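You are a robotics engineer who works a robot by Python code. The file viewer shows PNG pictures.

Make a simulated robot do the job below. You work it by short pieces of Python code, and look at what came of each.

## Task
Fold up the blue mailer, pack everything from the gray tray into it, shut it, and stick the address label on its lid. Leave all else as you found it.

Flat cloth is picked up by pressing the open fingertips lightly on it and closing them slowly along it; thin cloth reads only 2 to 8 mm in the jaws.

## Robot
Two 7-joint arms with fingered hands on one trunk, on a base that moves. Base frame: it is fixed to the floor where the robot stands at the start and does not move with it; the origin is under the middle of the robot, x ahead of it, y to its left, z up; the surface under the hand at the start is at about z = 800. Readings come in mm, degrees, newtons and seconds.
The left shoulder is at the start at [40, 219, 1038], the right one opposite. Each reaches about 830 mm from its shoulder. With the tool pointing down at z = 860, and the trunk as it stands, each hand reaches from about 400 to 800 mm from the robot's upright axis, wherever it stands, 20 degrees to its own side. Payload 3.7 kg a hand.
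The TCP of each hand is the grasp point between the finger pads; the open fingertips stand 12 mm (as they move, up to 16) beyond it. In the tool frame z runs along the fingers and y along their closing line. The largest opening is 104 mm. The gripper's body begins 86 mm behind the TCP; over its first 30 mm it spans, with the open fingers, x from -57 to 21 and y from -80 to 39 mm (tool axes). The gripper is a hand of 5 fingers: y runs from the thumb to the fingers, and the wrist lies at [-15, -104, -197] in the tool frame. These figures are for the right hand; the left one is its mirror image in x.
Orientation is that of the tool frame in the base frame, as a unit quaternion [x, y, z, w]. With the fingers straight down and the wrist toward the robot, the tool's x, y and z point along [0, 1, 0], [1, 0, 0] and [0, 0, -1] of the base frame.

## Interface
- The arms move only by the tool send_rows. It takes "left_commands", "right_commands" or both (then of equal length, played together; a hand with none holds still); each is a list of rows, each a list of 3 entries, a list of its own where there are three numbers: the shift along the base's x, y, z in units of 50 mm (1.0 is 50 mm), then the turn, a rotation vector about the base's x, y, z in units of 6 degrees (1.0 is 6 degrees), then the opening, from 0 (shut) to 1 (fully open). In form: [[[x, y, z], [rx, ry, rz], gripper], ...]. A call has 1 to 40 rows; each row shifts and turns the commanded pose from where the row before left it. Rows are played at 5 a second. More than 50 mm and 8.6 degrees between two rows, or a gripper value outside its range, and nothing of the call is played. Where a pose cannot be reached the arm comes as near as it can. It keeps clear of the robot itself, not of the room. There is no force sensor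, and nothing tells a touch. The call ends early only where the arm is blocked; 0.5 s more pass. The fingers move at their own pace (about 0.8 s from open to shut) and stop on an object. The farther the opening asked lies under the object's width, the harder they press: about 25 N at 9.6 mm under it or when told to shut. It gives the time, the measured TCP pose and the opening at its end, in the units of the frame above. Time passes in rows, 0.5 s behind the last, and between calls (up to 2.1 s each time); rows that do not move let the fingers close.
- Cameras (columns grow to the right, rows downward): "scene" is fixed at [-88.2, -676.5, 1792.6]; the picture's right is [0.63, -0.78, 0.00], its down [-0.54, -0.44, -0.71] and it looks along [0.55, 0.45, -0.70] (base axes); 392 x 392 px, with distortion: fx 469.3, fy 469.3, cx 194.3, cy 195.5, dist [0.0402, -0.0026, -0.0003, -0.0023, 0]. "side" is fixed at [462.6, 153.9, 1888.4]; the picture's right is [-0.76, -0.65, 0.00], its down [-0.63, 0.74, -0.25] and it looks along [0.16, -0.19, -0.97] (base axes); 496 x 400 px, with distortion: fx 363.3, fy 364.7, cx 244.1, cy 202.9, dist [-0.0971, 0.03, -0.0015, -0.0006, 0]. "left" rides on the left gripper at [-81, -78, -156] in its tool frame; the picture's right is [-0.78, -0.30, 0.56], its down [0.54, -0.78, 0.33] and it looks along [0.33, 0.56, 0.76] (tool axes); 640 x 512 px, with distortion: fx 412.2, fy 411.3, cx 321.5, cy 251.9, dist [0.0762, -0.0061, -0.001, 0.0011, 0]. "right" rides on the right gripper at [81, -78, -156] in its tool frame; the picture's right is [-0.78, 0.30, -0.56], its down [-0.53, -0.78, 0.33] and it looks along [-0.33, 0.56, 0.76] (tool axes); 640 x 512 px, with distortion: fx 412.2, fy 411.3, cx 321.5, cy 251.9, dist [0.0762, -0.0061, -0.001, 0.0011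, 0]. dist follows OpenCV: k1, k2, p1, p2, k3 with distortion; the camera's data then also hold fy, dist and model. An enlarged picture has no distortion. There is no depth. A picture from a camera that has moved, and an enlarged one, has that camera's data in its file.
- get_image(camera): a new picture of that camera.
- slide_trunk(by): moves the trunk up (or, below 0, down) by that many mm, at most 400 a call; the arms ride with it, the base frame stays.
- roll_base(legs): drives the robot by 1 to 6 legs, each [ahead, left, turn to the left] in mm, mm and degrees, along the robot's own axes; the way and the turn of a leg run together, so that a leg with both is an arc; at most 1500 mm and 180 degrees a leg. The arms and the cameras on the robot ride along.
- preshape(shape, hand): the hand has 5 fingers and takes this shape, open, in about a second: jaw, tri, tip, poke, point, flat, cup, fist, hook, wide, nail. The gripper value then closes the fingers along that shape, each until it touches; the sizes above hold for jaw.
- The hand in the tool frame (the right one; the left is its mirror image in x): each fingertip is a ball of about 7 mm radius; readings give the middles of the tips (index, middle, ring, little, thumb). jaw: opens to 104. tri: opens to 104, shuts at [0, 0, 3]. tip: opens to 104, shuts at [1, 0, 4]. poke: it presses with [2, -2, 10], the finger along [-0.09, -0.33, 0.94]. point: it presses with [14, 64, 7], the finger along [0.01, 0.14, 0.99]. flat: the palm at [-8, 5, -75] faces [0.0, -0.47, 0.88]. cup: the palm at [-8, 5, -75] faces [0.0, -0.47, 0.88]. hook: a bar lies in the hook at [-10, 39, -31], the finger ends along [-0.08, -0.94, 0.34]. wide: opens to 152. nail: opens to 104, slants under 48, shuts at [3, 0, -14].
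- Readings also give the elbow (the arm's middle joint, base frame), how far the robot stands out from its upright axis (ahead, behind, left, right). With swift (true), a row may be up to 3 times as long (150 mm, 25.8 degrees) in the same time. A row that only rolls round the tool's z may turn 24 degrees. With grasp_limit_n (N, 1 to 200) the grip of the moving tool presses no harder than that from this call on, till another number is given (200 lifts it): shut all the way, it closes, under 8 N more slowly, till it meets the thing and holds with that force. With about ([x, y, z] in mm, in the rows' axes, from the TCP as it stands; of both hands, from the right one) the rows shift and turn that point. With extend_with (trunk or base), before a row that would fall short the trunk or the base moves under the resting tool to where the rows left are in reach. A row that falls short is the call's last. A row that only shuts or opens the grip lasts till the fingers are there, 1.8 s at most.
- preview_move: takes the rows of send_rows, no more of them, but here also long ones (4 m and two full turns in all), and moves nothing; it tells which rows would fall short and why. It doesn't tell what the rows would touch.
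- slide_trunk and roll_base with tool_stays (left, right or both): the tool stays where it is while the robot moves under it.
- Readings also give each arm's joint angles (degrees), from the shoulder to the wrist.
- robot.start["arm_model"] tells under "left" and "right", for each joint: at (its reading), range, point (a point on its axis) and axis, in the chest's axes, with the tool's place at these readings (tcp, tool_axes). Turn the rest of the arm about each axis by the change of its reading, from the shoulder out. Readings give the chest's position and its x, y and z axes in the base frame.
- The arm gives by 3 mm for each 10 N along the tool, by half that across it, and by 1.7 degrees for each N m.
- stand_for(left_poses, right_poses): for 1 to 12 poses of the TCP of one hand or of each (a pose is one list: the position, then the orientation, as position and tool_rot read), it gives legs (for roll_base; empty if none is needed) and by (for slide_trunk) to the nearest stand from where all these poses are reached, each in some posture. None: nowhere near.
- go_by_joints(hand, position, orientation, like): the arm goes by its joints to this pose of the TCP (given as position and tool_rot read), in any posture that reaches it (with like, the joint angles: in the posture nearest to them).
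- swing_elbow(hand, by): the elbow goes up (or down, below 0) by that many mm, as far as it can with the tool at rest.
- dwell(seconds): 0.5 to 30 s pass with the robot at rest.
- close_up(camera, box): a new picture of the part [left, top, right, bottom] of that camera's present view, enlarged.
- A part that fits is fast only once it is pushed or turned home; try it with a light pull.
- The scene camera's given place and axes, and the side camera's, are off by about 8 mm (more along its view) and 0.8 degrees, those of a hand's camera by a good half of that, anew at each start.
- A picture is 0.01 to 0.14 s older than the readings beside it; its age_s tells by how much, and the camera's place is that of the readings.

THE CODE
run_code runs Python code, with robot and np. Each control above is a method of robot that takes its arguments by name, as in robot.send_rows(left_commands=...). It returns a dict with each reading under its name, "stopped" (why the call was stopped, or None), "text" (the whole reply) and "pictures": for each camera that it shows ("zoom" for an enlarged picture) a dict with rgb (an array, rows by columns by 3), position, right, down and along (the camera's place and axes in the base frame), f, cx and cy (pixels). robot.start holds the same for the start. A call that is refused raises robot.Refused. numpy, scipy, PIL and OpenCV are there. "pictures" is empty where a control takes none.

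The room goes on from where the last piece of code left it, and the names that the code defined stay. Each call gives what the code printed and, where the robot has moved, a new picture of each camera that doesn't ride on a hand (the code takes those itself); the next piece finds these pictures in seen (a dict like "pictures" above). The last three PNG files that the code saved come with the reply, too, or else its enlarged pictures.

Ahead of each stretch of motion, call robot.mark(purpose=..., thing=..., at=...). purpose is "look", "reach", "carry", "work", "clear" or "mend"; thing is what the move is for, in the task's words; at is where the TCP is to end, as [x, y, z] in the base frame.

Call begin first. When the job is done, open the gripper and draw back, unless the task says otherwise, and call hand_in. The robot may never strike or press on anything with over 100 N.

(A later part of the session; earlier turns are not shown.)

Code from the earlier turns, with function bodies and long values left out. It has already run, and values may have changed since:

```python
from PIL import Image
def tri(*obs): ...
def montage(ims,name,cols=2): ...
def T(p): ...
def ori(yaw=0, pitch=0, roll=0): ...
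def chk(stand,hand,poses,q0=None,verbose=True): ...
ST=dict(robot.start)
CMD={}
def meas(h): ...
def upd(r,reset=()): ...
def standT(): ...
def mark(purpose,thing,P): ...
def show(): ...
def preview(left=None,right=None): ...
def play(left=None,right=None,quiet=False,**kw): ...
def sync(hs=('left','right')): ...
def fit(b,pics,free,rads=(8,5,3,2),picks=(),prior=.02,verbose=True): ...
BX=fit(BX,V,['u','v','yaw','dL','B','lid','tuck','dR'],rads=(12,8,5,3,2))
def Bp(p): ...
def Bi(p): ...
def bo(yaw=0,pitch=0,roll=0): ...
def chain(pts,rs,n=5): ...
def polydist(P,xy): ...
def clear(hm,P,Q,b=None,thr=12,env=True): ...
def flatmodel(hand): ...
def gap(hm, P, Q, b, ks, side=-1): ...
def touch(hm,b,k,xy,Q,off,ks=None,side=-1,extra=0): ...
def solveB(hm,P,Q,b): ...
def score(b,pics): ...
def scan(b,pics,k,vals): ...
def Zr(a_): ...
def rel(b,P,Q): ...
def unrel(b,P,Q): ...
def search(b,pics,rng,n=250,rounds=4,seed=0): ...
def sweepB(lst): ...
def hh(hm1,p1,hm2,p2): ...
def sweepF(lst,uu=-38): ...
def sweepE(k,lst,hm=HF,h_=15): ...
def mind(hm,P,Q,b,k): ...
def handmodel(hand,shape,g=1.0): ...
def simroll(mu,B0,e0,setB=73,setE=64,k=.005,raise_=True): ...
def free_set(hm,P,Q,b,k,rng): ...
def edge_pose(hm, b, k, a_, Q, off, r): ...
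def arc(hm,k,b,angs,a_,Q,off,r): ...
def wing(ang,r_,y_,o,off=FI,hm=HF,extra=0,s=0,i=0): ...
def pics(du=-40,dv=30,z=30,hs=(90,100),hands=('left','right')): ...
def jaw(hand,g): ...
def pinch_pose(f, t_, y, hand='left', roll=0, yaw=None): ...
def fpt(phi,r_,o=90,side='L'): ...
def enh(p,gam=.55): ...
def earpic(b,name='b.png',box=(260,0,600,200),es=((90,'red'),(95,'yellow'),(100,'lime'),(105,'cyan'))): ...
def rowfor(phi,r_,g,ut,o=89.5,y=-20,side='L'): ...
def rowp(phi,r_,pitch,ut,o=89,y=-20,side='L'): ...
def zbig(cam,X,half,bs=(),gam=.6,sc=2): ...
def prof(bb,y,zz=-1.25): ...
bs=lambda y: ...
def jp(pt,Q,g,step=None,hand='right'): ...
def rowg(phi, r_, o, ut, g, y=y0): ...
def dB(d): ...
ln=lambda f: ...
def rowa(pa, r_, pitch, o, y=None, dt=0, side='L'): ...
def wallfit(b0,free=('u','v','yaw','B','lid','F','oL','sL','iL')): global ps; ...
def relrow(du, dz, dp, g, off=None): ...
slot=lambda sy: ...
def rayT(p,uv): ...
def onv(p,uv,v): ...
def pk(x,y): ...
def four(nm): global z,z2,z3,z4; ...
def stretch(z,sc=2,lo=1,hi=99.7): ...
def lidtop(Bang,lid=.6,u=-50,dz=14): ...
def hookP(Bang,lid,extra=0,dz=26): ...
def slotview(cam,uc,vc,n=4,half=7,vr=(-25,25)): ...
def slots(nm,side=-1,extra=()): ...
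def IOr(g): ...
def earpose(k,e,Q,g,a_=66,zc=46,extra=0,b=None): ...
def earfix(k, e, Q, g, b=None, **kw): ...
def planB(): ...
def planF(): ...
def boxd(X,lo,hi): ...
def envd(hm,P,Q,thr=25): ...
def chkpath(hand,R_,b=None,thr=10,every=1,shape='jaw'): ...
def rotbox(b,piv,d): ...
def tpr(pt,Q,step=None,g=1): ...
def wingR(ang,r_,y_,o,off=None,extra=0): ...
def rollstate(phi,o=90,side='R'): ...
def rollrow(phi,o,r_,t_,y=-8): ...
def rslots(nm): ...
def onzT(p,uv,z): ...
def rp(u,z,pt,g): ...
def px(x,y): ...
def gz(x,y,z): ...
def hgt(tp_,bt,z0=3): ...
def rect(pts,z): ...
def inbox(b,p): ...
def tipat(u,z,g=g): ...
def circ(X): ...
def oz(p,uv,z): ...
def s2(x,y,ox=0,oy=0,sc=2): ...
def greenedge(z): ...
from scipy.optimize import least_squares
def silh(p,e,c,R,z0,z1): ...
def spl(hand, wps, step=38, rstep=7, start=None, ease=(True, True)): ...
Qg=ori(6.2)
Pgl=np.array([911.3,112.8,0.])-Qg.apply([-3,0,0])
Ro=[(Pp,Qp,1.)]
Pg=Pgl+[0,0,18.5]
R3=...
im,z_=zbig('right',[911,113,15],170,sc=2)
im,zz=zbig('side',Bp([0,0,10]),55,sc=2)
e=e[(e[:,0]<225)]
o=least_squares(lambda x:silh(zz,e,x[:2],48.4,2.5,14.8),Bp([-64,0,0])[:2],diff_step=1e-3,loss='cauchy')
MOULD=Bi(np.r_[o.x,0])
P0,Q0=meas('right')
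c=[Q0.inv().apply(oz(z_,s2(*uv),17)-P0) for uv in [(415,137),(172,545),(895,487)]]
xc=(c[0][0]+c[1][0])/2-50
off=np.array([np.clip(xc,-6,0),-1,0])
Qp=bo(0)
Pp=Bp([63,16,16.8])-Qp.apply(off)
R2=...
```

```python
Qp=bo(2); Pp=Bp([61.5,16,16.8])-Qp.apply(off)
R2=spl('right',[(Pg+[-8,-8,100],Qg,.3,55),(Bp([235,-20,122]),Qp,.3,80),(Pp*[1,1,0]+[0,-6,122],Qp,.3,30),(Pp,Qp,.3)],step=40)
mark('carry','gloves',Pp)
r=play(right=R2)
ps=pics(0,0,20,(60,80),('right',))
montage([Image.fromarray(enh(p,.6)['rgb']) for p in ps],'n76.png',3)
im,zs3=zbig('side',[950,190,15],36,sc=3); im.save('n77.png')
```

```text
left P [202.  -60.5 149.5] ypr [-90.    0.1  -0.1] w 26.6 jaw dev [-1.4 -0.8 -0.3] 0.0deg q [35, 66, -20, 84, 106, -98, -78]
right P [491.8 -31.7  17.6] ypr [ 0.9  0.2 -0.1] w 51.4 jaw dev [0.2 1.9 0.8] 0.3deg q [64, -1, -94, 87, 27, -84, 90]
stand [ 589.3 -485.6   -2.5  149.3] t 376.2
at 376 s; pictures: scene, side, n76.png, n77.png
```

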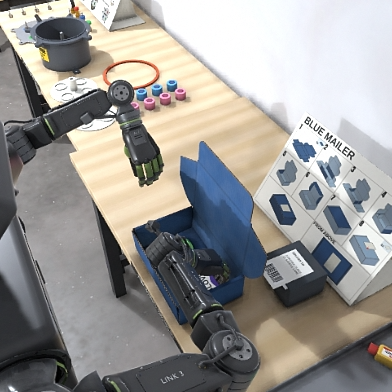

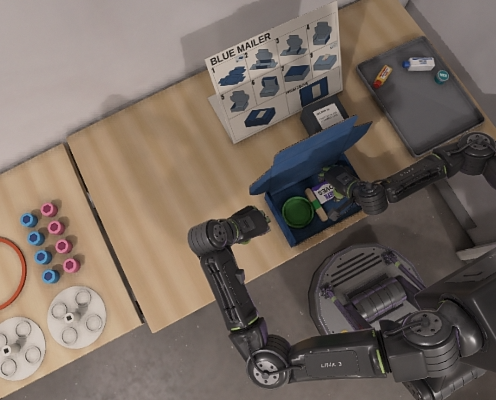

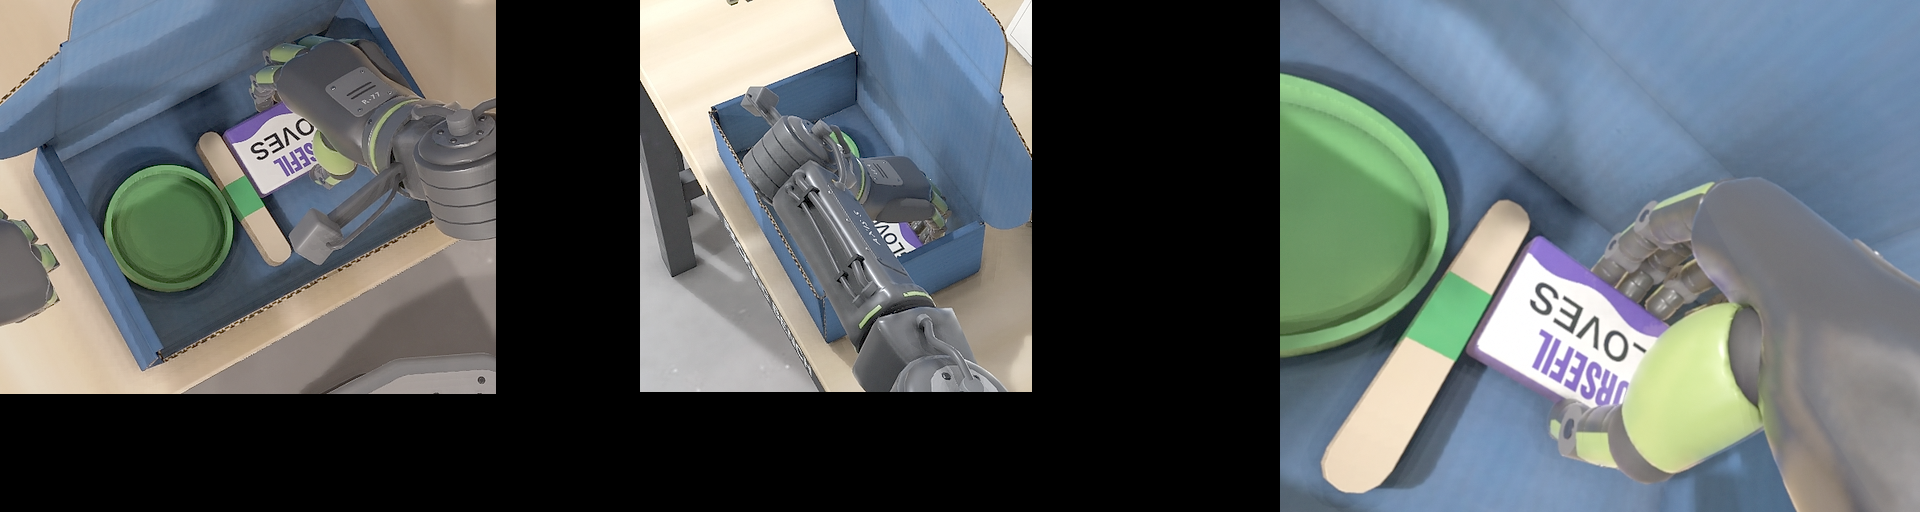

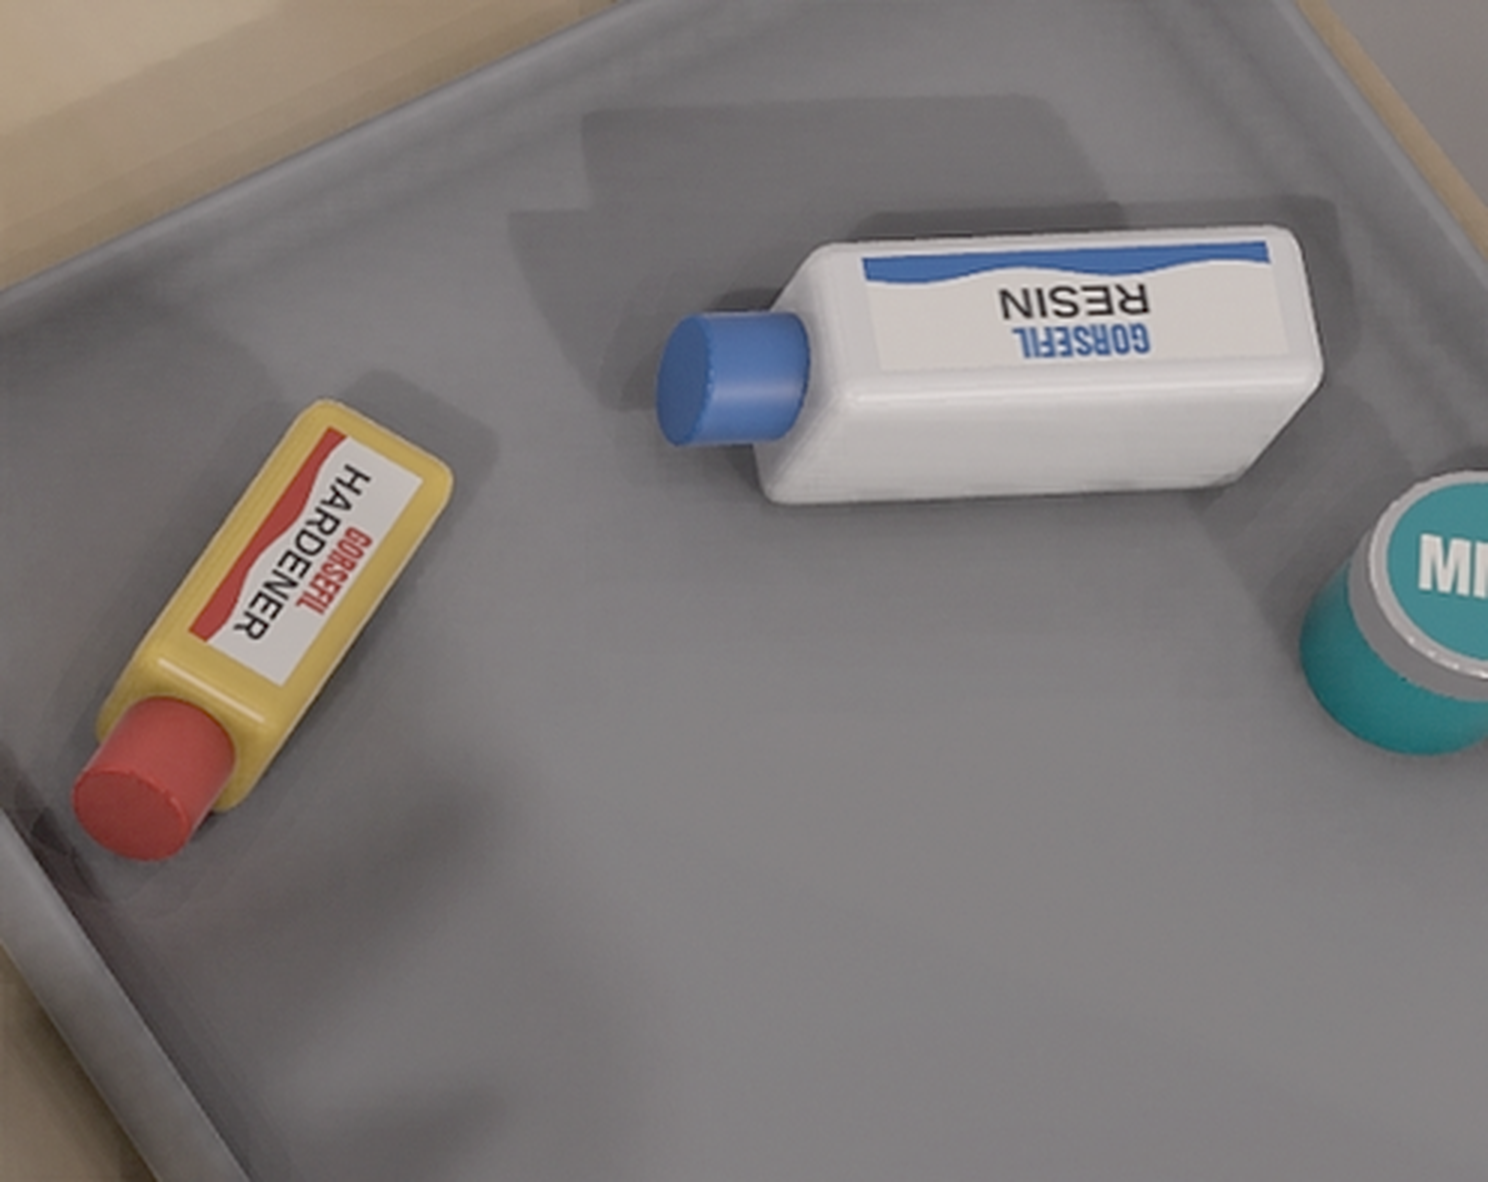

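```python
f3=lambda uv,z:oz(zs3,s2(*uv,sc=3),z)
for zt in (28,31,34):
    c=np.array([f3(uv,zt) for uv in [(322,394),(459,472),(272,750),(136,665)]]); bt=np.array([f3(uv,4.5) for uv in [(92,727),(228,818)]])
    print(zt,c[:,:2].round(1).tolist(),bt[:,:2].round(1).tolist(),c.mean(0).round(1),np.linalg.norm(c[0]-c[1]).round(1),np.linalg.norm(c[2]-c[1]).round(1),np.degrees(np.arctan2(*(c[1]+c[0]-c[2]-c[3])[1::-1])).round(1))
print('cap end',f3((132,813),18))
for zt in (33,36,39):
    c=np.array([f3(uv,zt) for uv in [(812,243),(1295,222),(1327,385),(845,410)]]); bt=np.array([f3(uv,4.5) for uv in [(765,507),(1235,487)]])
    print(zt,c[:,:2].round(1).tolist(),bt[:,:2].round(1).tolist(),c.mean(0).round(1),np.linalg.norm(c[0]-c[1]).round(1),np.linalg.norm(c[2]-c[1]).round(1),np.degrees(np.arctan2(*(c[1]+c[2]-c[0]-c[3])[1::-1])).round(1))
print('cap end',f3((686,380),20))
im,zs4=zbig('side',[1055,119,15],12,sc=2); im.save('n78.png')
```

```text
28 [[899.4, 247.7], [911.7, 222.9], [851.6, 192.8], [840.1, 218.3]] [[842.2, 220.4], [853.2, 193.5]] [875.7 220.4  28. ] 27.7 67.3 26.5
31 [[897.2, 246.5], [909.5, 221.8], [849.5, 191.7], [838.1, 217.1]] [[842.2, 220.4], [853.2, 193.5]] [873.6 219.3  31. ] 27.6 67.1 26.5
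34 [[895.0, 245.3], [907.2, 220.6], [847.4, 190.7], [836.0, 216.0]] [[842.2, 220.4], [853.2, 193.5]] [871.4 218.1  34. ] 27.5 66.9 26.5
cap end [829.82332736 197.77632431  18.        ]
33 [[989.3, 229.2], [1066.9, 191.3], [1052.2, 161.7], [974.7, 198.5]] [[973.6, 199.3], [1050.2, 161.8]] [1020.8  195.2   33. ] 86.4 33.1 -25.7
36 [[986.8, 228.0], [1064.2, 190.3], [1049.5, 160.7], [972.3, 197.4]] [[973.6, 199.3], [1050.2, 161.8]] [1018.2  194.1   36. ] 86.1 33.1 -25.7
39 [[984.3, 226.9], [1061.5, 189.2], [1046.9, 159.7], [969.9, 196.4]] [[973.6, 199.3], [1050.2, 161.8]] [1015.6  193.    39. ] 85.9 33.0 -25.7
cap end [963.91184726 221.90666226  20.        ]
at 376 s; pictures: n78.png
```

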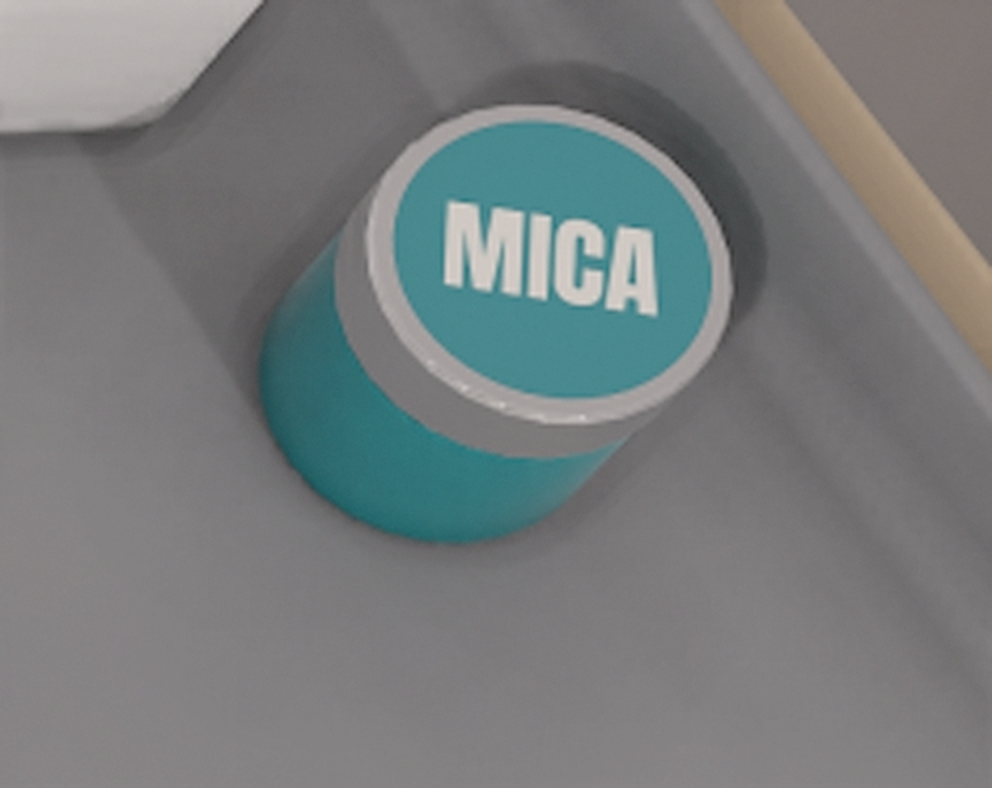

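```python
Qh=ori(26.5); Ph=np.array([874.8,219.6,22.])-Qh.apply([-3,0,0])
Ro=[(Pp,Qp,.64)]
R3=spl('right',[(Pp*[1,1,0]+[0,-6,122],Qp,.64,30),(Bp([235,-20,122]),bo(8),.6,80),(Ph*[1,1,0]+[-8,-14,110],Qh,.52,55),(Ph,Qh,.52)],step=42,start=Ro[-1])
chkpath('right',Ro+R3,thr=14); pv=preview(right=Ro+R3)
chk(standT(),'right',[('h',(Ph,Qh)),('up',(Ph*[1,1,0]+[-8,-14,110],Qh))],q0=np.array([62,33,-66,42,33,-41,50.]))
```

```text
[58. 17. 17.] [1. 0. 0.] 0.64 ['index/floor+ 3', 'middle/floor+ 3', 'ring/floor+ 7', 'thumb/floor+ 3', 'middle/B+ 4', 'ring/B+ 12', 'little/sR+ 13', 'little/iR- 13', 'index/table 6', 'middle/table 6', 'ring/table 10', 'thumb/table 5'] []
[58. 16. 32.] [1. 0. 0.] 0.64 ['middle/B+ 6', 'ring/B+ 13', 'middle/lid+ 9'] []
[58. 15. 55.] [1. 0. 0.] 0.64 ['middle/B+ 12', 'middle/lid+ 8'] []
[58. 13. 92.] [1. 0. 0.] 0.64 ['middle/lid+ 13'] []
[ 79.   7. 121.] [1. 0. 0.] 0.64 [] []
[119.   0. 122.] [3. 0. 0.] 0.63 [] []
[159.  -7. 122.] [4. 0. 0.] 0.62 [] []
[199.  -7. 122.] [6. 0. 0.] 0.61 [] []
[237.   5. 121.] [7. 0. 0.] 0.6 [] []
[268.  31. 120.] [10.  0.  0.] 0.59 [] []
[291.  64. 118.] [13.  0.  0.] 0.58 [] []
[314.  97. 117.] [15.  0.  0.] 0.57 [] []
[336. 131. 116.] [17.  0.  0.] 0.56 [] []
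[358. 164. 114.] [20.  0.  0.] 0.55 [] []
[381. 198. 113.] [22.  0.  0.] 0.54 [] []
[403. 231. 110.] [25.  0.  0.] 0.53 [] []
[422. 259.  90.] [26.  0.  0.] 0.52 [] []
[429. 271.  63.] [26.  0.  0.] 0.52 [] []
[431. 274.  43.] [26.  0.  0.] 0.52 [] ['thumb/tray 7']
[432. 276.  30.] [26.  0.  0.] 0.52 [] ['thumb/tray -6']
[432. 277.  22.] [26.  0.  0.] 0.52 ['index/table 11', 'middle/table 11', 'thumb/table 10'] ['thumb/tray -8']
preview 21 right hand would fall short: row 19, 20, 21 (row 19: the arm is stretched; short by 4.0 mm and 0.0 degrees; the last pose is in reach with the trunk moved by -50.0 mm; with extend_with the robot looks for a place from which the rows are in reach)
right fingertips at the last pose, as now bent (base frame): [[589.0, -689.0, 818.0], [591.0, -706.0, 818.0], [592.0, -723.0, 822.0], [590.0, -737.0, 834.0], [522.0, -702.0, 819.0]]
right h err 20.0 margin 15 [ 69.  16. -60.  17.  86. -48. -42.] elbow [ 332. -288. -100.] wrist [ 615. -309. -172.]
right up err 0.0 margin 37 [ 73.  25. -61.  39.  78. -56. -24.] elbow [ 322. -338.  -76.] wrist [ 614. -309.  -80.]
at 376 s; pictures: scene, side
```

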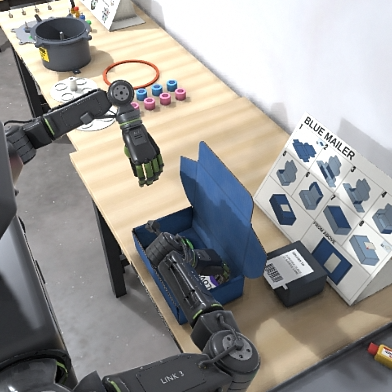

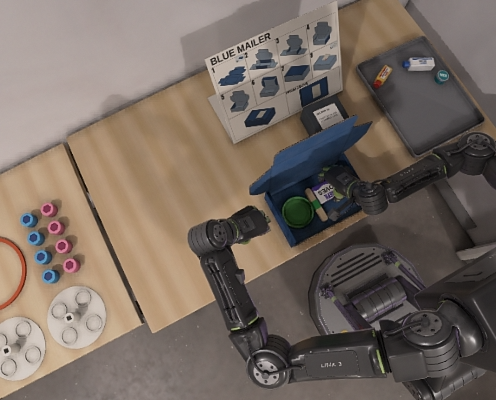

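```python
R3=spl('right',[(Pp*[1,1,0]+[0,-6,122],Qp,.64,30),(Bp([235,-20,122]),bo(8),.6,80),(Ph*[1,1,0]+[-12,-20,112],Qh,.52,45),(Ph+[0,0,55],Qh,.52)],step=42,start=Ro[-1])
pv=preview(right=Ro+R3)
if 'every row' in pv['text']:
    mark('reach','hardener bottle in the gray tray',Ph)
    r=play(right=Ro+R3)
    im,z_=zbig('right',[870,218,20],150,sc=2); im.save('n79.png')
    im,zz=zbig('side',Bp([0,0,10]),55,sc=2); im.save('n80.png')
```

```text
preview 20 every row is in reach
right fingertips at the last pose, as now bent (base frame): [[589.0, -689.0, 873.0], [591.0, -706.0, 873.0], [593.0, -723.0, 877.0], [590.0, -737.0, 889.0], [522.0, -703.0, 874.0]]
left P [202.  -60.3 149.6] ypr [-90.    0.1  -0.1] w 26.6 jaw dev [-1.4 -0.6 -0.2] 0.0deg q [34, 66, -20, 84, 106, -98, -78]
right P [872.1 221.1  76.6] ypr [26.8  0.   0. ] w 54.7 jaw dev [-0.   2.8 -0.4] 0.3deg q [77, 16, -69, 16, 93, -51, -40]
stand [ 589.3 -485.6   -2.5  149.1] t 381.4
at 381 s; pictures: scene, side, n79.png, n80.png
```

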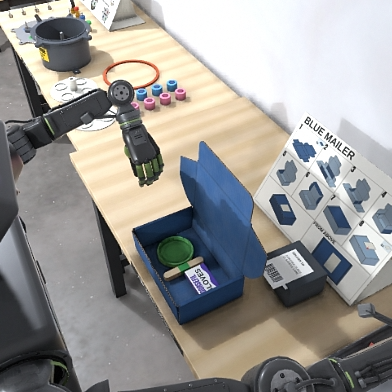

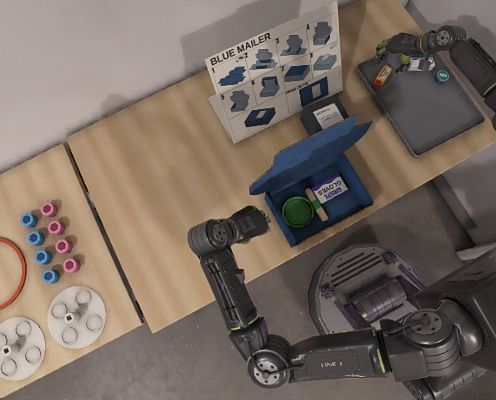

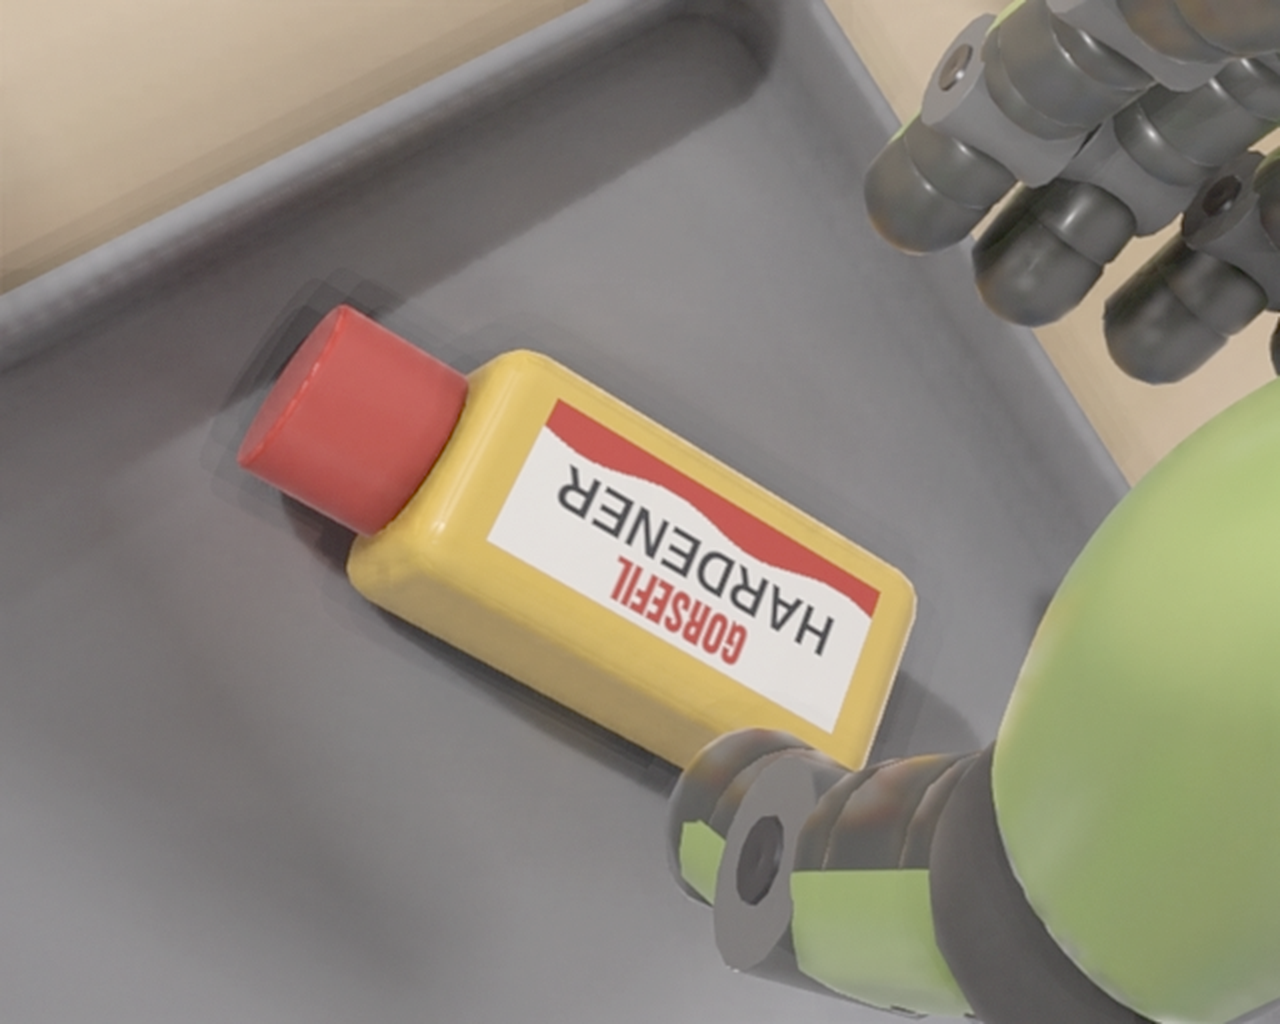

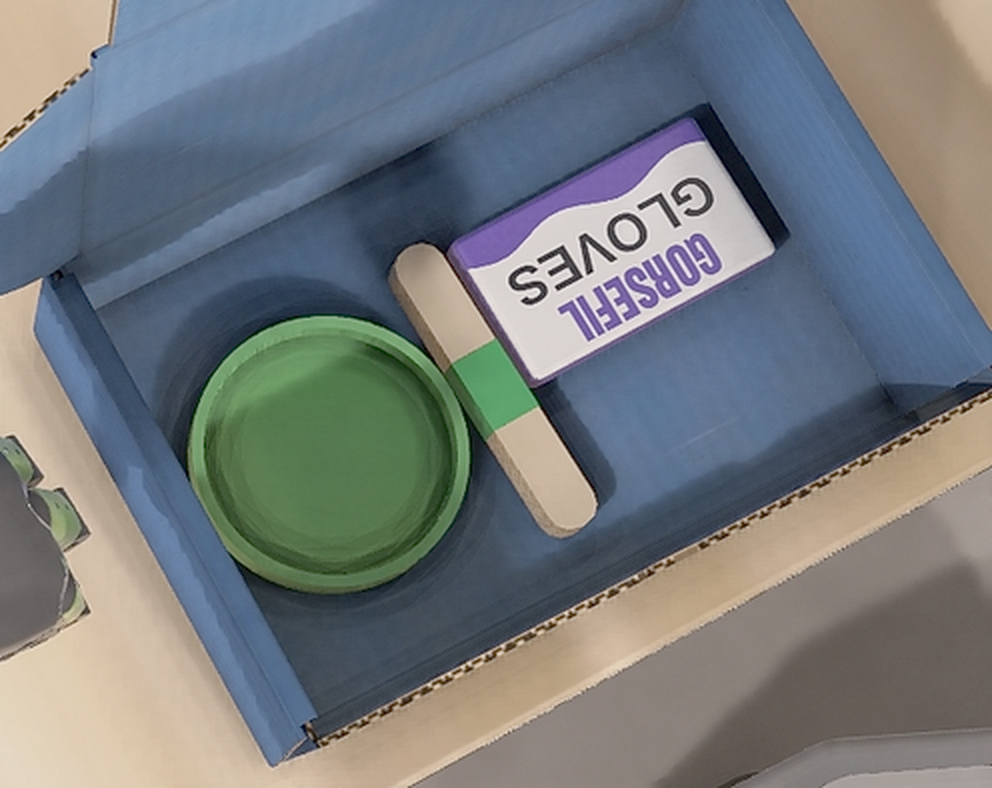

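```python
c=[]
for a_,b_ in [((559,400),(189,631)),((487,541),(279,688)),((833,731),(421,482)),((880,592),(329,427))]:
    X,e=tri((z_,s2(*a_)),(zs3,s2(*b_,sc=3))); c.append(T(X)); print(T(X).round(1),np.round(e,1))
c=np.array(c); P0,Q0=meas('right'); print(c.mean(0),np.degrees(np.arctan2(*(c[2]+c[3]-c[0]-c[1])[1::-1])),Q0.inv().apply(c.mean(0)-P0))
print('gloves',[Bi(oz(zz,s2(*uv),15)).round(1) for uv in [(450,245),(692,117),(777,251),(535,382)]])
```

```text
[848.4 216.8  32.8] [0.7 0.7]
[856.5 200.1  32.1] [0.7 0.7]
[901.6 222.5  31.7] [0.5 0.5]
[893.3 239.3  31.8] [0.8 0.8]
[874.94005628 219.68940192  32.09808453] 26.439365605059887 [-1.89126965 -2.52396058 44.50191547]
gloves [array([10.2, 45.6, 15. ]), array([110.3,  47. ,  15. ]), array([111.2,  -9.4,  15. ]), array([ 11.6, -11.2,  15. ])]
at 381 s; pictures: none, as the robot has not moved
```

```python
r=robot.slide_trunk(by=-55); upd(r,reset=('left','right')); sync(); show()
Pg=CMD['right'][0].copy(); Qg=CMD['right'][1]; P0,Q0=meas('right'); dy=Q0.inv().apply(np.array([874.9,219.7,P0[2]])-P0); print(dy)
if not r.get('stopped') and abs(dy[1])<6 and 18<P0[2]<26:
    r=play(right=[(Pg,Qg,0.),(Pg,Qg,0.)],grasp_limit_n=12)
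    print(ST['right_fingertips'])
    im,z_=zbig('right',[870,218,20],150,sc=2); im.save('n81.png')
```

```text
left sync [ 2.2 -0.2 -0.3]
right sync [ 0.1 -2.3 -0.4]
left P [201.2 -59.5  94.3] ypr [-90.    0.1  -0.1] w 26.6 jaw dev [-2.2  0.2  0.3] 0.0deg q [35, 66, -21, 84, 106, -98, -78]
right P [872.  221.4  22.6] ypr [26.7 -0.  -0.2] w 54.7 jaw dev [-0.1  2.3  0.4] 0.0deg q [77, 16, -73, 16, 97, -51, -40]
stand [ 589.3 -485.6   -2.5   91.3] t 382.7
[-1.83482397 -2.79253554  0.00556588]
left P [201.5 -59.5  93.8] ypr [-90.    0.1  -0.1] w 26.6 jaw dev [-1.9  0.2 -0.2] 0.0deg q [35, 66, -21, 84, 106, -98, -78]
right P [872.1 219.6  21.8] ypr [26.7 -0.  -0.2] w 23.4 jaw dev [-0.1  0.5 -0.4] 0.0deg q [77, 18, -74, 20, 96, -50, -37]
stand [ 589.3 -485.6   -2.5   91.3] t 385.1
[[4.7, 17.3, 4.6], [-11.3, 17.1, 4.3], [-27.8, 14.9, 1.2], [-41.8, 14.0, -12.2], [1.1, -21.7, 2.7]]
at 385 s; pictures: scene, side, n81.png
```

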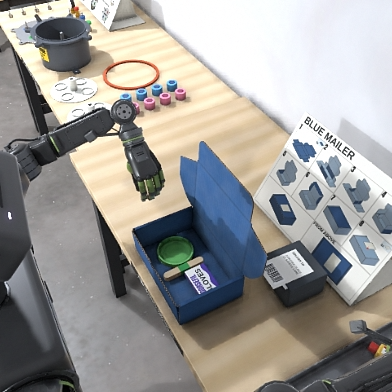

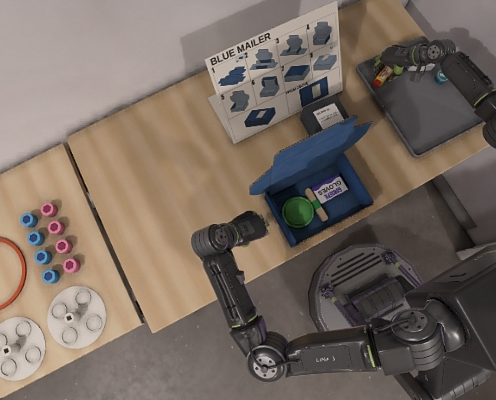

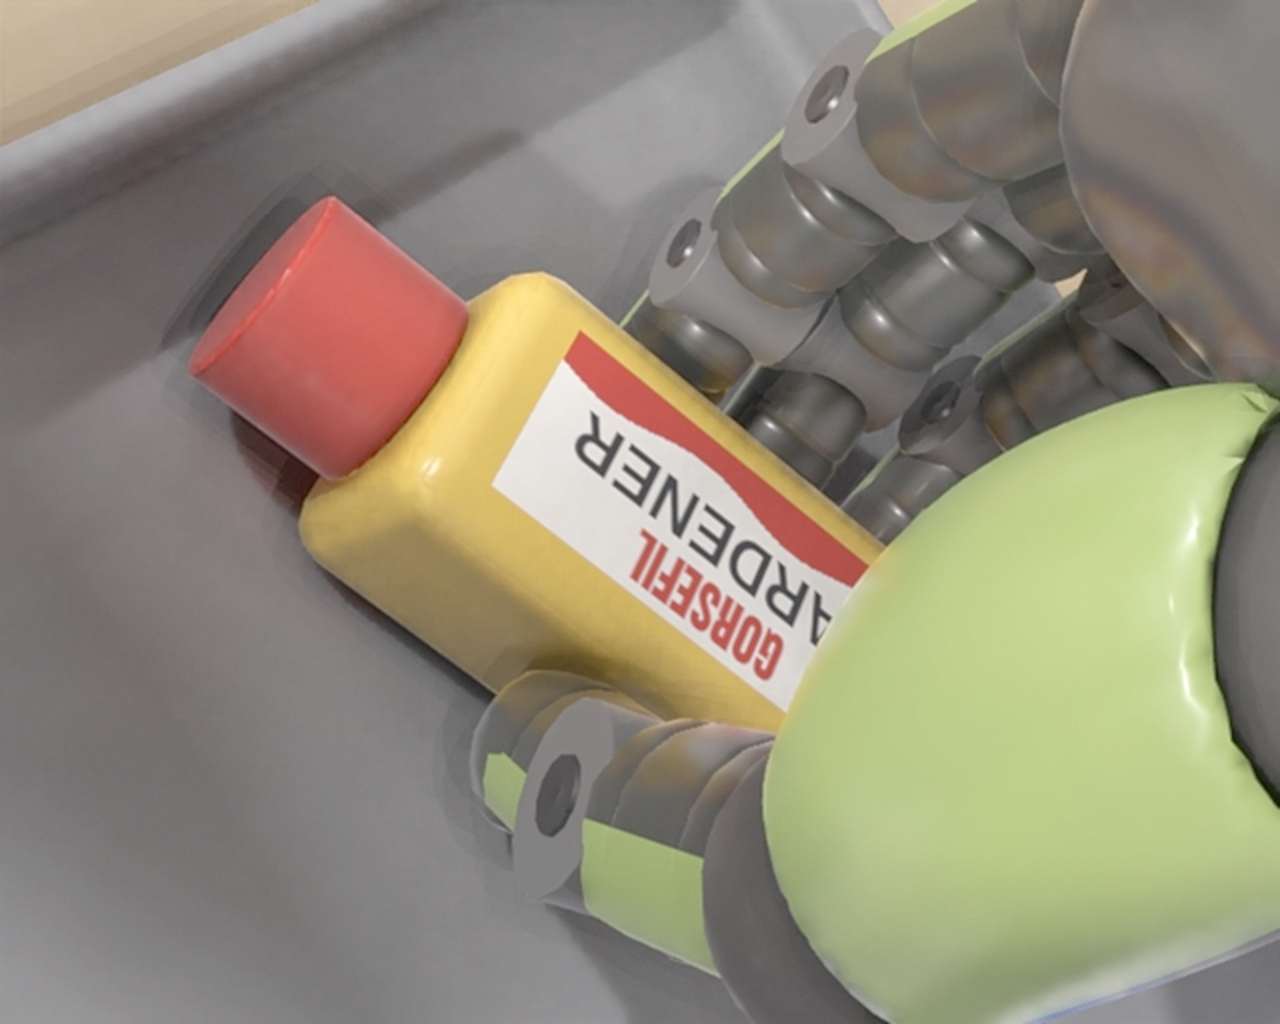

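```python
P0,Q0=meas('right'); c=np.array([Q0.inv().apply(oz(z_,s2(*uv),32)-P0) for uv in [(581,331),(492,485),(785,713)]]); print(c.round(1))
d=c[2]-c[1]; ang=np.degrees(np.arctan2(d[1],-d[0])); cen=(c[0]+c[1])/2+d/np.linalg.norm(d)*25.2; print(ang,cen)
off=np.array([cen[0],-2,0]); Qp=bo(-ang); Pp=Bp([64,-44,19.6])-Qp.apply(off)
R2=spl('right',[(Pg*[1,1,0]+[-8,-14,112],Qg,0,55),(Bp([240,-35,128]),Qp,0,80),(Pp*[1,1,0]+[0,4,128],Qp,0,30),(Pp,Qp,0)],step=40)
chkpath('right',[(p,q,.26) for p,q,g in R2],thr=14); print(clear(jaw('right',.34),Pp,Qp,BX,thr=12,env=False))
pv=preview(right=R2)
```

```text
[[ 22.7  12.  -10.3]
 [ 25.1  -7.  -10.3]
 [-12.7 -11.6 -10.2]]
-6.926379946589249 [ -1.10929577  -0.58656505 -10.19682578]
[431. 276.  37.] [27. -0. -0.] 0.26 [] ['thumb/tray 0']
[429. 272.  61.] [27. -0. -0.] 0.26 [] ['thumb/tray 24']
[422. 259.  93.] [27. -0. -0.] 0.26 [] []
[404. 231. 112.] [25. -0. -0.] 0.26 [] []
[384. 198. 116.] [22. -0. -0.] 0.26 [] []
[364. 166. 117.] [20.  0. -0.] 0.26 [] []
[344. 133. 119.] [18.  0. -0.] 0.26 [] []
[323. 100. 121.] [15.  0. -0.] 0.26 [] []
[303.  67. 123.] [13.  0. -0.] 0.26 [] []
[283.  34. 124.] [10.  0. -0.] 0.26 [] []
[259.   4. 126.] [ 8.  0. -0.] 0.26 [] []
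[229. -19. 127.] [6. 0. 0.] 0.26 [] []
[193. -33. 128.] [6. 0. 0.] 0.26 [] []
[154. -37. 128.] [6. 0. 0.] 0.26 [] []
[116. -37. 128.] [6. 0. 0.] 0.26 [] []
[ 77. -38. 125.] [6. 0. 0.] 0.26 [] []
[ 63. -39.  93.] [6. 0. 0.] 0.26 [] []
[ 63. -41.  61.] [6. 0. 0.] 0.26 ['thumb/F+ 13'] []
[ 63. -41.  41.] [6. 0. 0.] 0.26 ['thumb/F+ 8', 'little/sR+ 13', 'little/iR- 13'] []
[ 63. -42.  28.] [6. 0. 0.] 0.26 ['thumb/F+ 5', 'little/sR- 11', 'little/iR- 11'] []
[ 63. -42.  20.] [6. 0. 0.] 0.26 ['index/floor+ 6', 'middle/floor+ 6', 'ring/floor+ 10', 'thumb/floor+ 6', 'thumb/F+ 3', 'little/sR+ 10', 'little/iR- 10', 'index/table 9', 'middle/table 9', 'ring/table 13', 'thumb/table 8'] []
['index/floor+ 6', 'middle/floor+ 6', 'ring/floor+ 10', 'thumb/floor+ 6', 'thumb/F+ 2', 'little/sR+ 11', 'little/iR- 11']
preview 21 every row is in reach
right fingertips at the last pose, as now bent (base frame): [[422.0, -234.0, 816.0], [416.0, -249.0, 816.0], [410.0, -264.0, 819.0], [405.0, -278.0, 832.0], [382.0, -227.0, 817.0]]
at 385 s; pictures: scene, side
```

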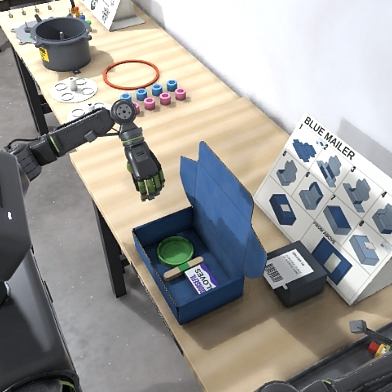

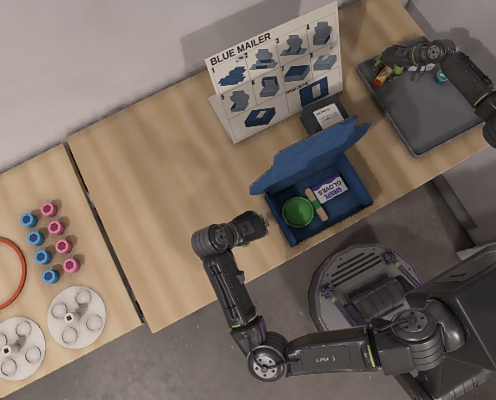

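```python
mark('carry','hardener bottle',Pp)
r=play(right=R2)
ps=pics(0,0,20,(60,80),('right',))
montage([Image.fromarray(enh(p,.6)['rgb']) for p in ps],'n82.png',3)
Qr=ori(-25.7); Pr=np.array([1018.3,194.5,25.])-Qr.apply([-4,0,0])
Ro=[(Pp,Qp,.35)]
R3=spl('right',[(Pp*[1,1,0]+[0,4,124],Qp,.35,30),(Bp([250,-25,124]),bo(0),.45,90),(Pr*[1,1,0]+[-16,-12,112],Qr,.55,50),(Pr,Qr,.55)],step=42,start=Ro[-1])
chkpath('right',Ro+R3,thr=14); pv=preview(right=Ro+R3)
S_,N_=jaw('right',.55); X=Pr+Qr.apply(S_[:,:3]); dm=np.hypot(np.maximum(np.hypot(X[:,0]-1059,X[:,1]-119)-21.5,0),np.maximum(X[:,2]-30,0))-S_[:,3]; print('mica clearance',dm.min(),N_[dm.argmin()],'max u low',X[X[:,2]<40][:,0].max())
```

```text
left P [202.  -60.1  95.7] ypr [-90.    0.1  -0.1] w 26.6 jaw dev [-1.5 -0.4  1.7] 0.0deg q [35, 66, -21, 84, 106, -97, -78]
right P [493.5 -93.5  21.3] ypr [5.5 0.  0. ] w 23.0 jaw dev [-1.6 -0.7  1.7] 0.1deg q [74, 1, -98, 104, 36, -92, 98]
stand [ 589.3 -485.6   -2.5   95.5] t 389.6
[ 63. -42.  20.] [6. 0. 0.] 0.35 ['index/floor+ 6', 'middle/floor+ 6', 'ring/floor+ 10', 'thumb/floor+ 6', 'thumb/F+ 2', 'little/sR+ 11', 'little/iR- 11', 'index/table 9', 'middle/table 9', 'ring/table 13', 'thumb/table 8'] []
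[ 63. -42.  35.] [6. 0. 0.] 0.35 ['thumb/F+ 5', 'little/sR- 12', 'little/iR- 12'] []
[ 63. -41.  59.] [6. 0. 0.] 0.35 ['thumb/F+ 9'] []
[ 63. -39.  97.] [6. 0. 0.] 0.35 [] []
[ 87. -36. 124.] [5. 0. 0.] 0.36 [] []
[128. -34. 124.] [3. 0. 0.] 0.38 [] []
[169. -30. 124.] [2. 0. 0.] 0.41 [] []
[209. -24. 124.] [0. 0. 0.] 0.43 [] []
[247. -10. 123.] [-1.  0.  0.] 0.44 [] []
[283.   9. 122.] [-4.  0.  0.] 0.46 [] []
[316.  33. 121.] [-6.  0.  0.] 0.47 [] []
[347.  60. 120.] [-9.  0.  0.] 0.48 [] []
[377.  86. 119.] [-11.   0.   0.] 0.49 [] []
[408. 113. 118.] [-14.   0.   0.] 0.5 [] []
[439. 140. 117.] [-16.   0.   0.] 0.51 [] []
[469. 167. 116.] [-19.   0.   0.] 0.52 [] []
[500. 194. 114.] [-21.   0.   0.] 0.53 [] []
[531. 221. 112.] [-24.   0.   0.] 0.54 [] []
[557. 244.  94.] [-26.   0.   0.] 0.55 [] []
[568. 253.  66.] [-26.   0.   0.] 0.55 [] []
[572. 256.  46.] [-26.   0.   0.] 0.55 [] ['thumb/tray 10']
[574. 257.  33.] [-26.   0.   0.] 0.55 [] ['thumb/tray -3']
[575. 259.  25.] [-26.   0.   0.] 0.55 ['thumb/table 14'] ['thumb/tray -8']
preview 23 every row is in reach
right fingertips at the last pose, as now bent (base frame): [[499.0, -831.0, 821.0], [487.0, -841.0, 821.0], [474.0, -852.0, 825.0], [463.0, -861.0, 837.0], [468.0, -806.0, 822.0]]
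mica clearance 44.69740952912139 thumb max u low 1057.652075067847
at 390 s; pictures: scene, side, n82.png
```

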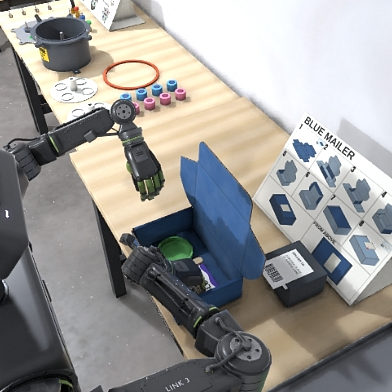

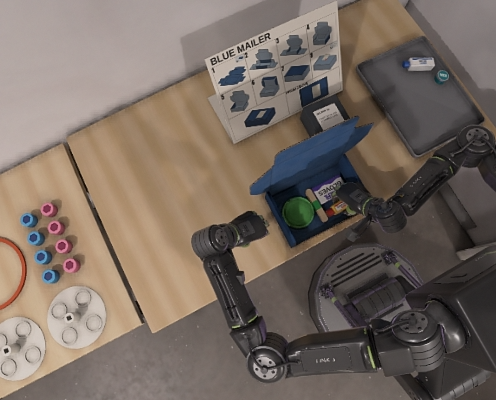

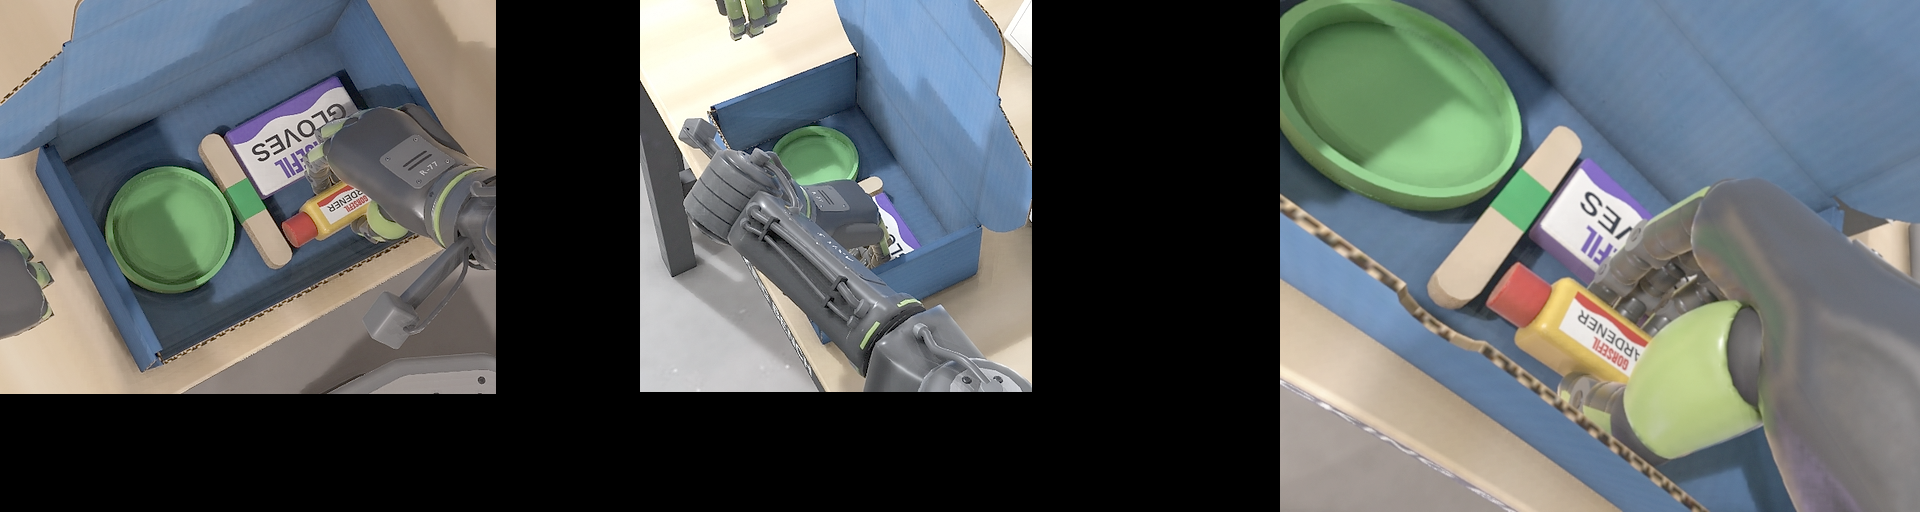

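```python
bS=fit(dict(BX),ps,['u','v','yaw','lid','F'],[5,3,2,1.5])
P0,Q0=meas('right'); print(clear(jaw('right',.26),P0,Q0,bS,thr=12,env=False),clear(jaw('right',.35),P0,Q0,bS,thr=12,env=False))
im1,_=zbig('side',Bp([90,-70,70]),20,sc=2); im2,_=zbig('right',Bp([55,-85,60]),130,sc=1); montage([im1,im2],'n83.png',2)
```

```text
{'u': 433.9, 'v': -51.0, 'yaw': -1.9, 'lid': -0.7, 'F': 87.5} med res 0.31
['index/floor+ 8', 'middle/floor+ 8', 'ring/floor+ 12', 'thumb/floor+ 7', 'thumb/F+ 5'] ['index/floor+ 8', 'middle/floor+ 8', 'ring/floor+ 12', 'thumb/floor+ 7', 'thumb/F+ 4']
at 390 s; pictures: n83.png
```

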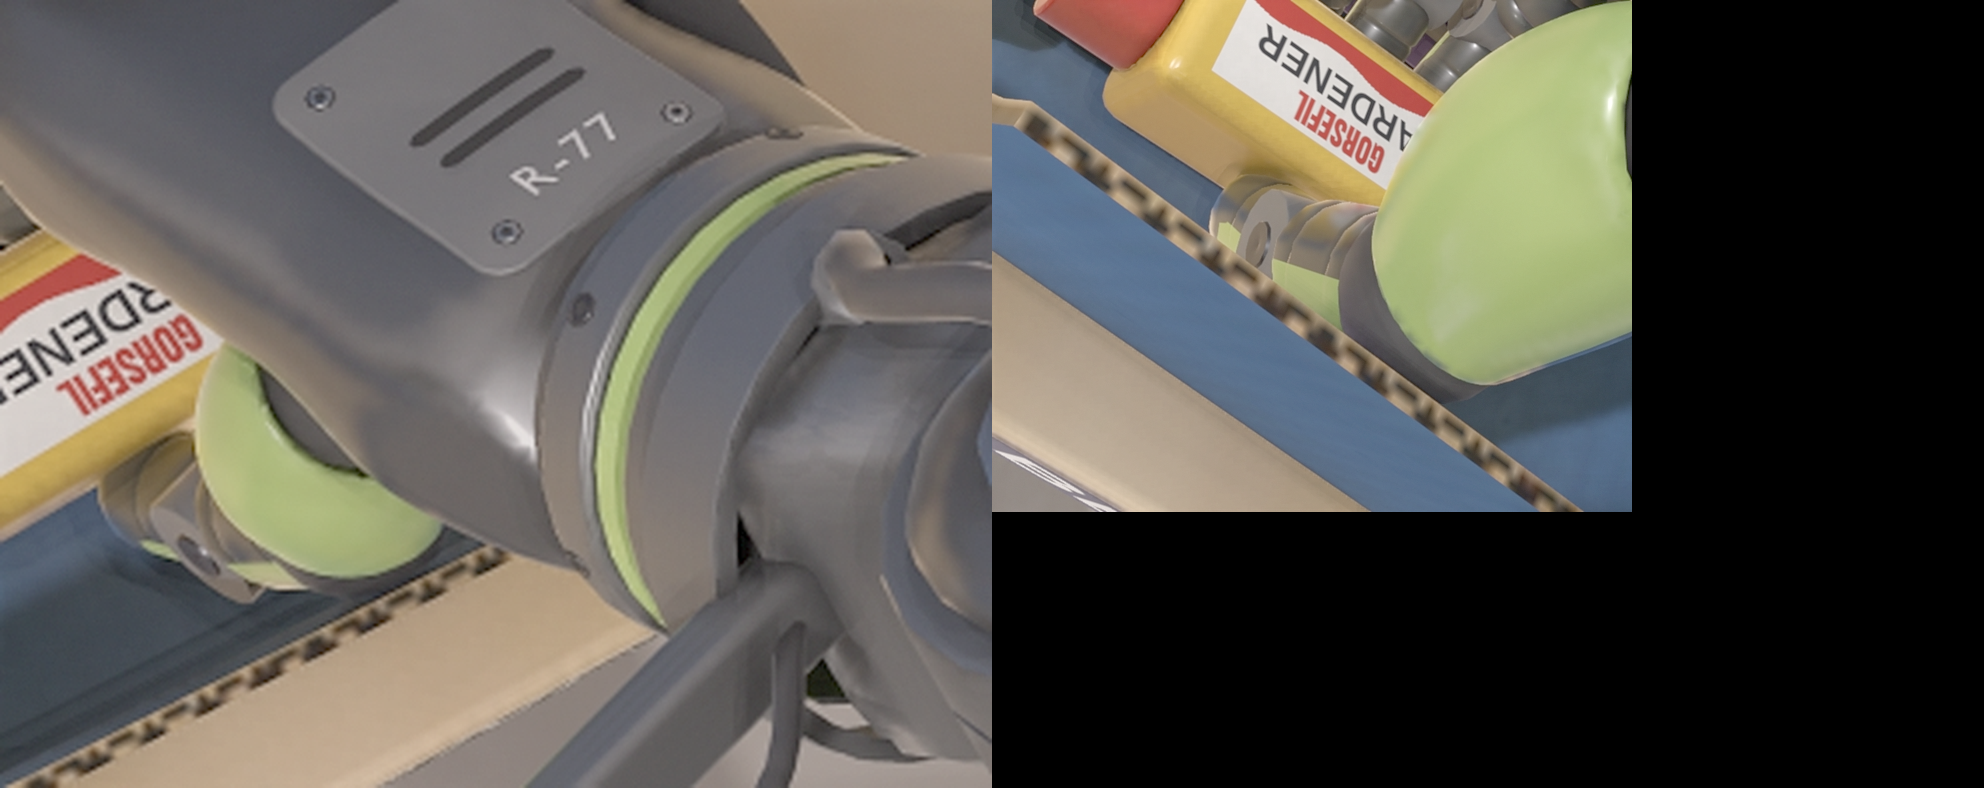

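```python
BX.update(u=433.9,v=-51.0,yaw=-1.9)
Ro=[(Pp,Qp,.33)]
R3=spl('right',[(Pp+[0,0,24],Qp,.33,10),(Pp*[1,1,0]+[0,10,124],Qp,.33,30),(Bp([250,-20,124]),bo(0),.45,90),(Pr*[1,1,0]+[-10,-8,112],Qr,.55,50),(Pr,Qr,.55)],step=42,start=Ro[-1])
pv=preview(right=Ro+R3)
if 'every row' in pv['text']:
    mark('reach','resin bottle in the gray tray',Pr)
    r=play(right=Ro+R3+[(Pr,Qr,0.),(Pr,Qr,0.)],grasp_limit_n=15)
    print(ST['right_fingertips'])
    im,z_=zbig('right',[1010,198,22],170,sc=2); im.save('n84.png')
    im,zz=zbig('side',Bp([0,0,10]),55,sc=2); im.save('n85.png')
```

```text
preview 23 every row is in reach
right fingertips at the last pose, as now bent (base frame): [[500.0, -831.0, 821.0], [487.0, -842.0, 821.0], [474.0, -852.0, 825.0], [463.0, -861.0, 837.0], [468.0, -806.0, 822.0]]
left P [202.2 -59.6  95.5] ypr [-90.    0.1  -0.1] w 26.6 jaw dev [-1.2  0.1  1.5] 0.0deg q [34, 66, -21, 84, 106, -98, -78]
right P [1015.2  196.2   26.7] ypr [-25.8  -0.1   0.1] w 27.7 jaw dev [ 0.5 -0.   1.7] 0.2deg q [75, 34, -79, 41, 57, -51, 39]
stand [ 589.3 -485.6   -2.5   96. ] t 398.2
[[5.6, 19.9, 3.7], [-11.4, 20.1, 3.4], [-27.2, 18.9, -0.1], [-42.7, 16.7, -12.3], [1.4, -23.0, 3.4]]
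at 398 s; pictures: scene, side, n84.png, n85.png
```

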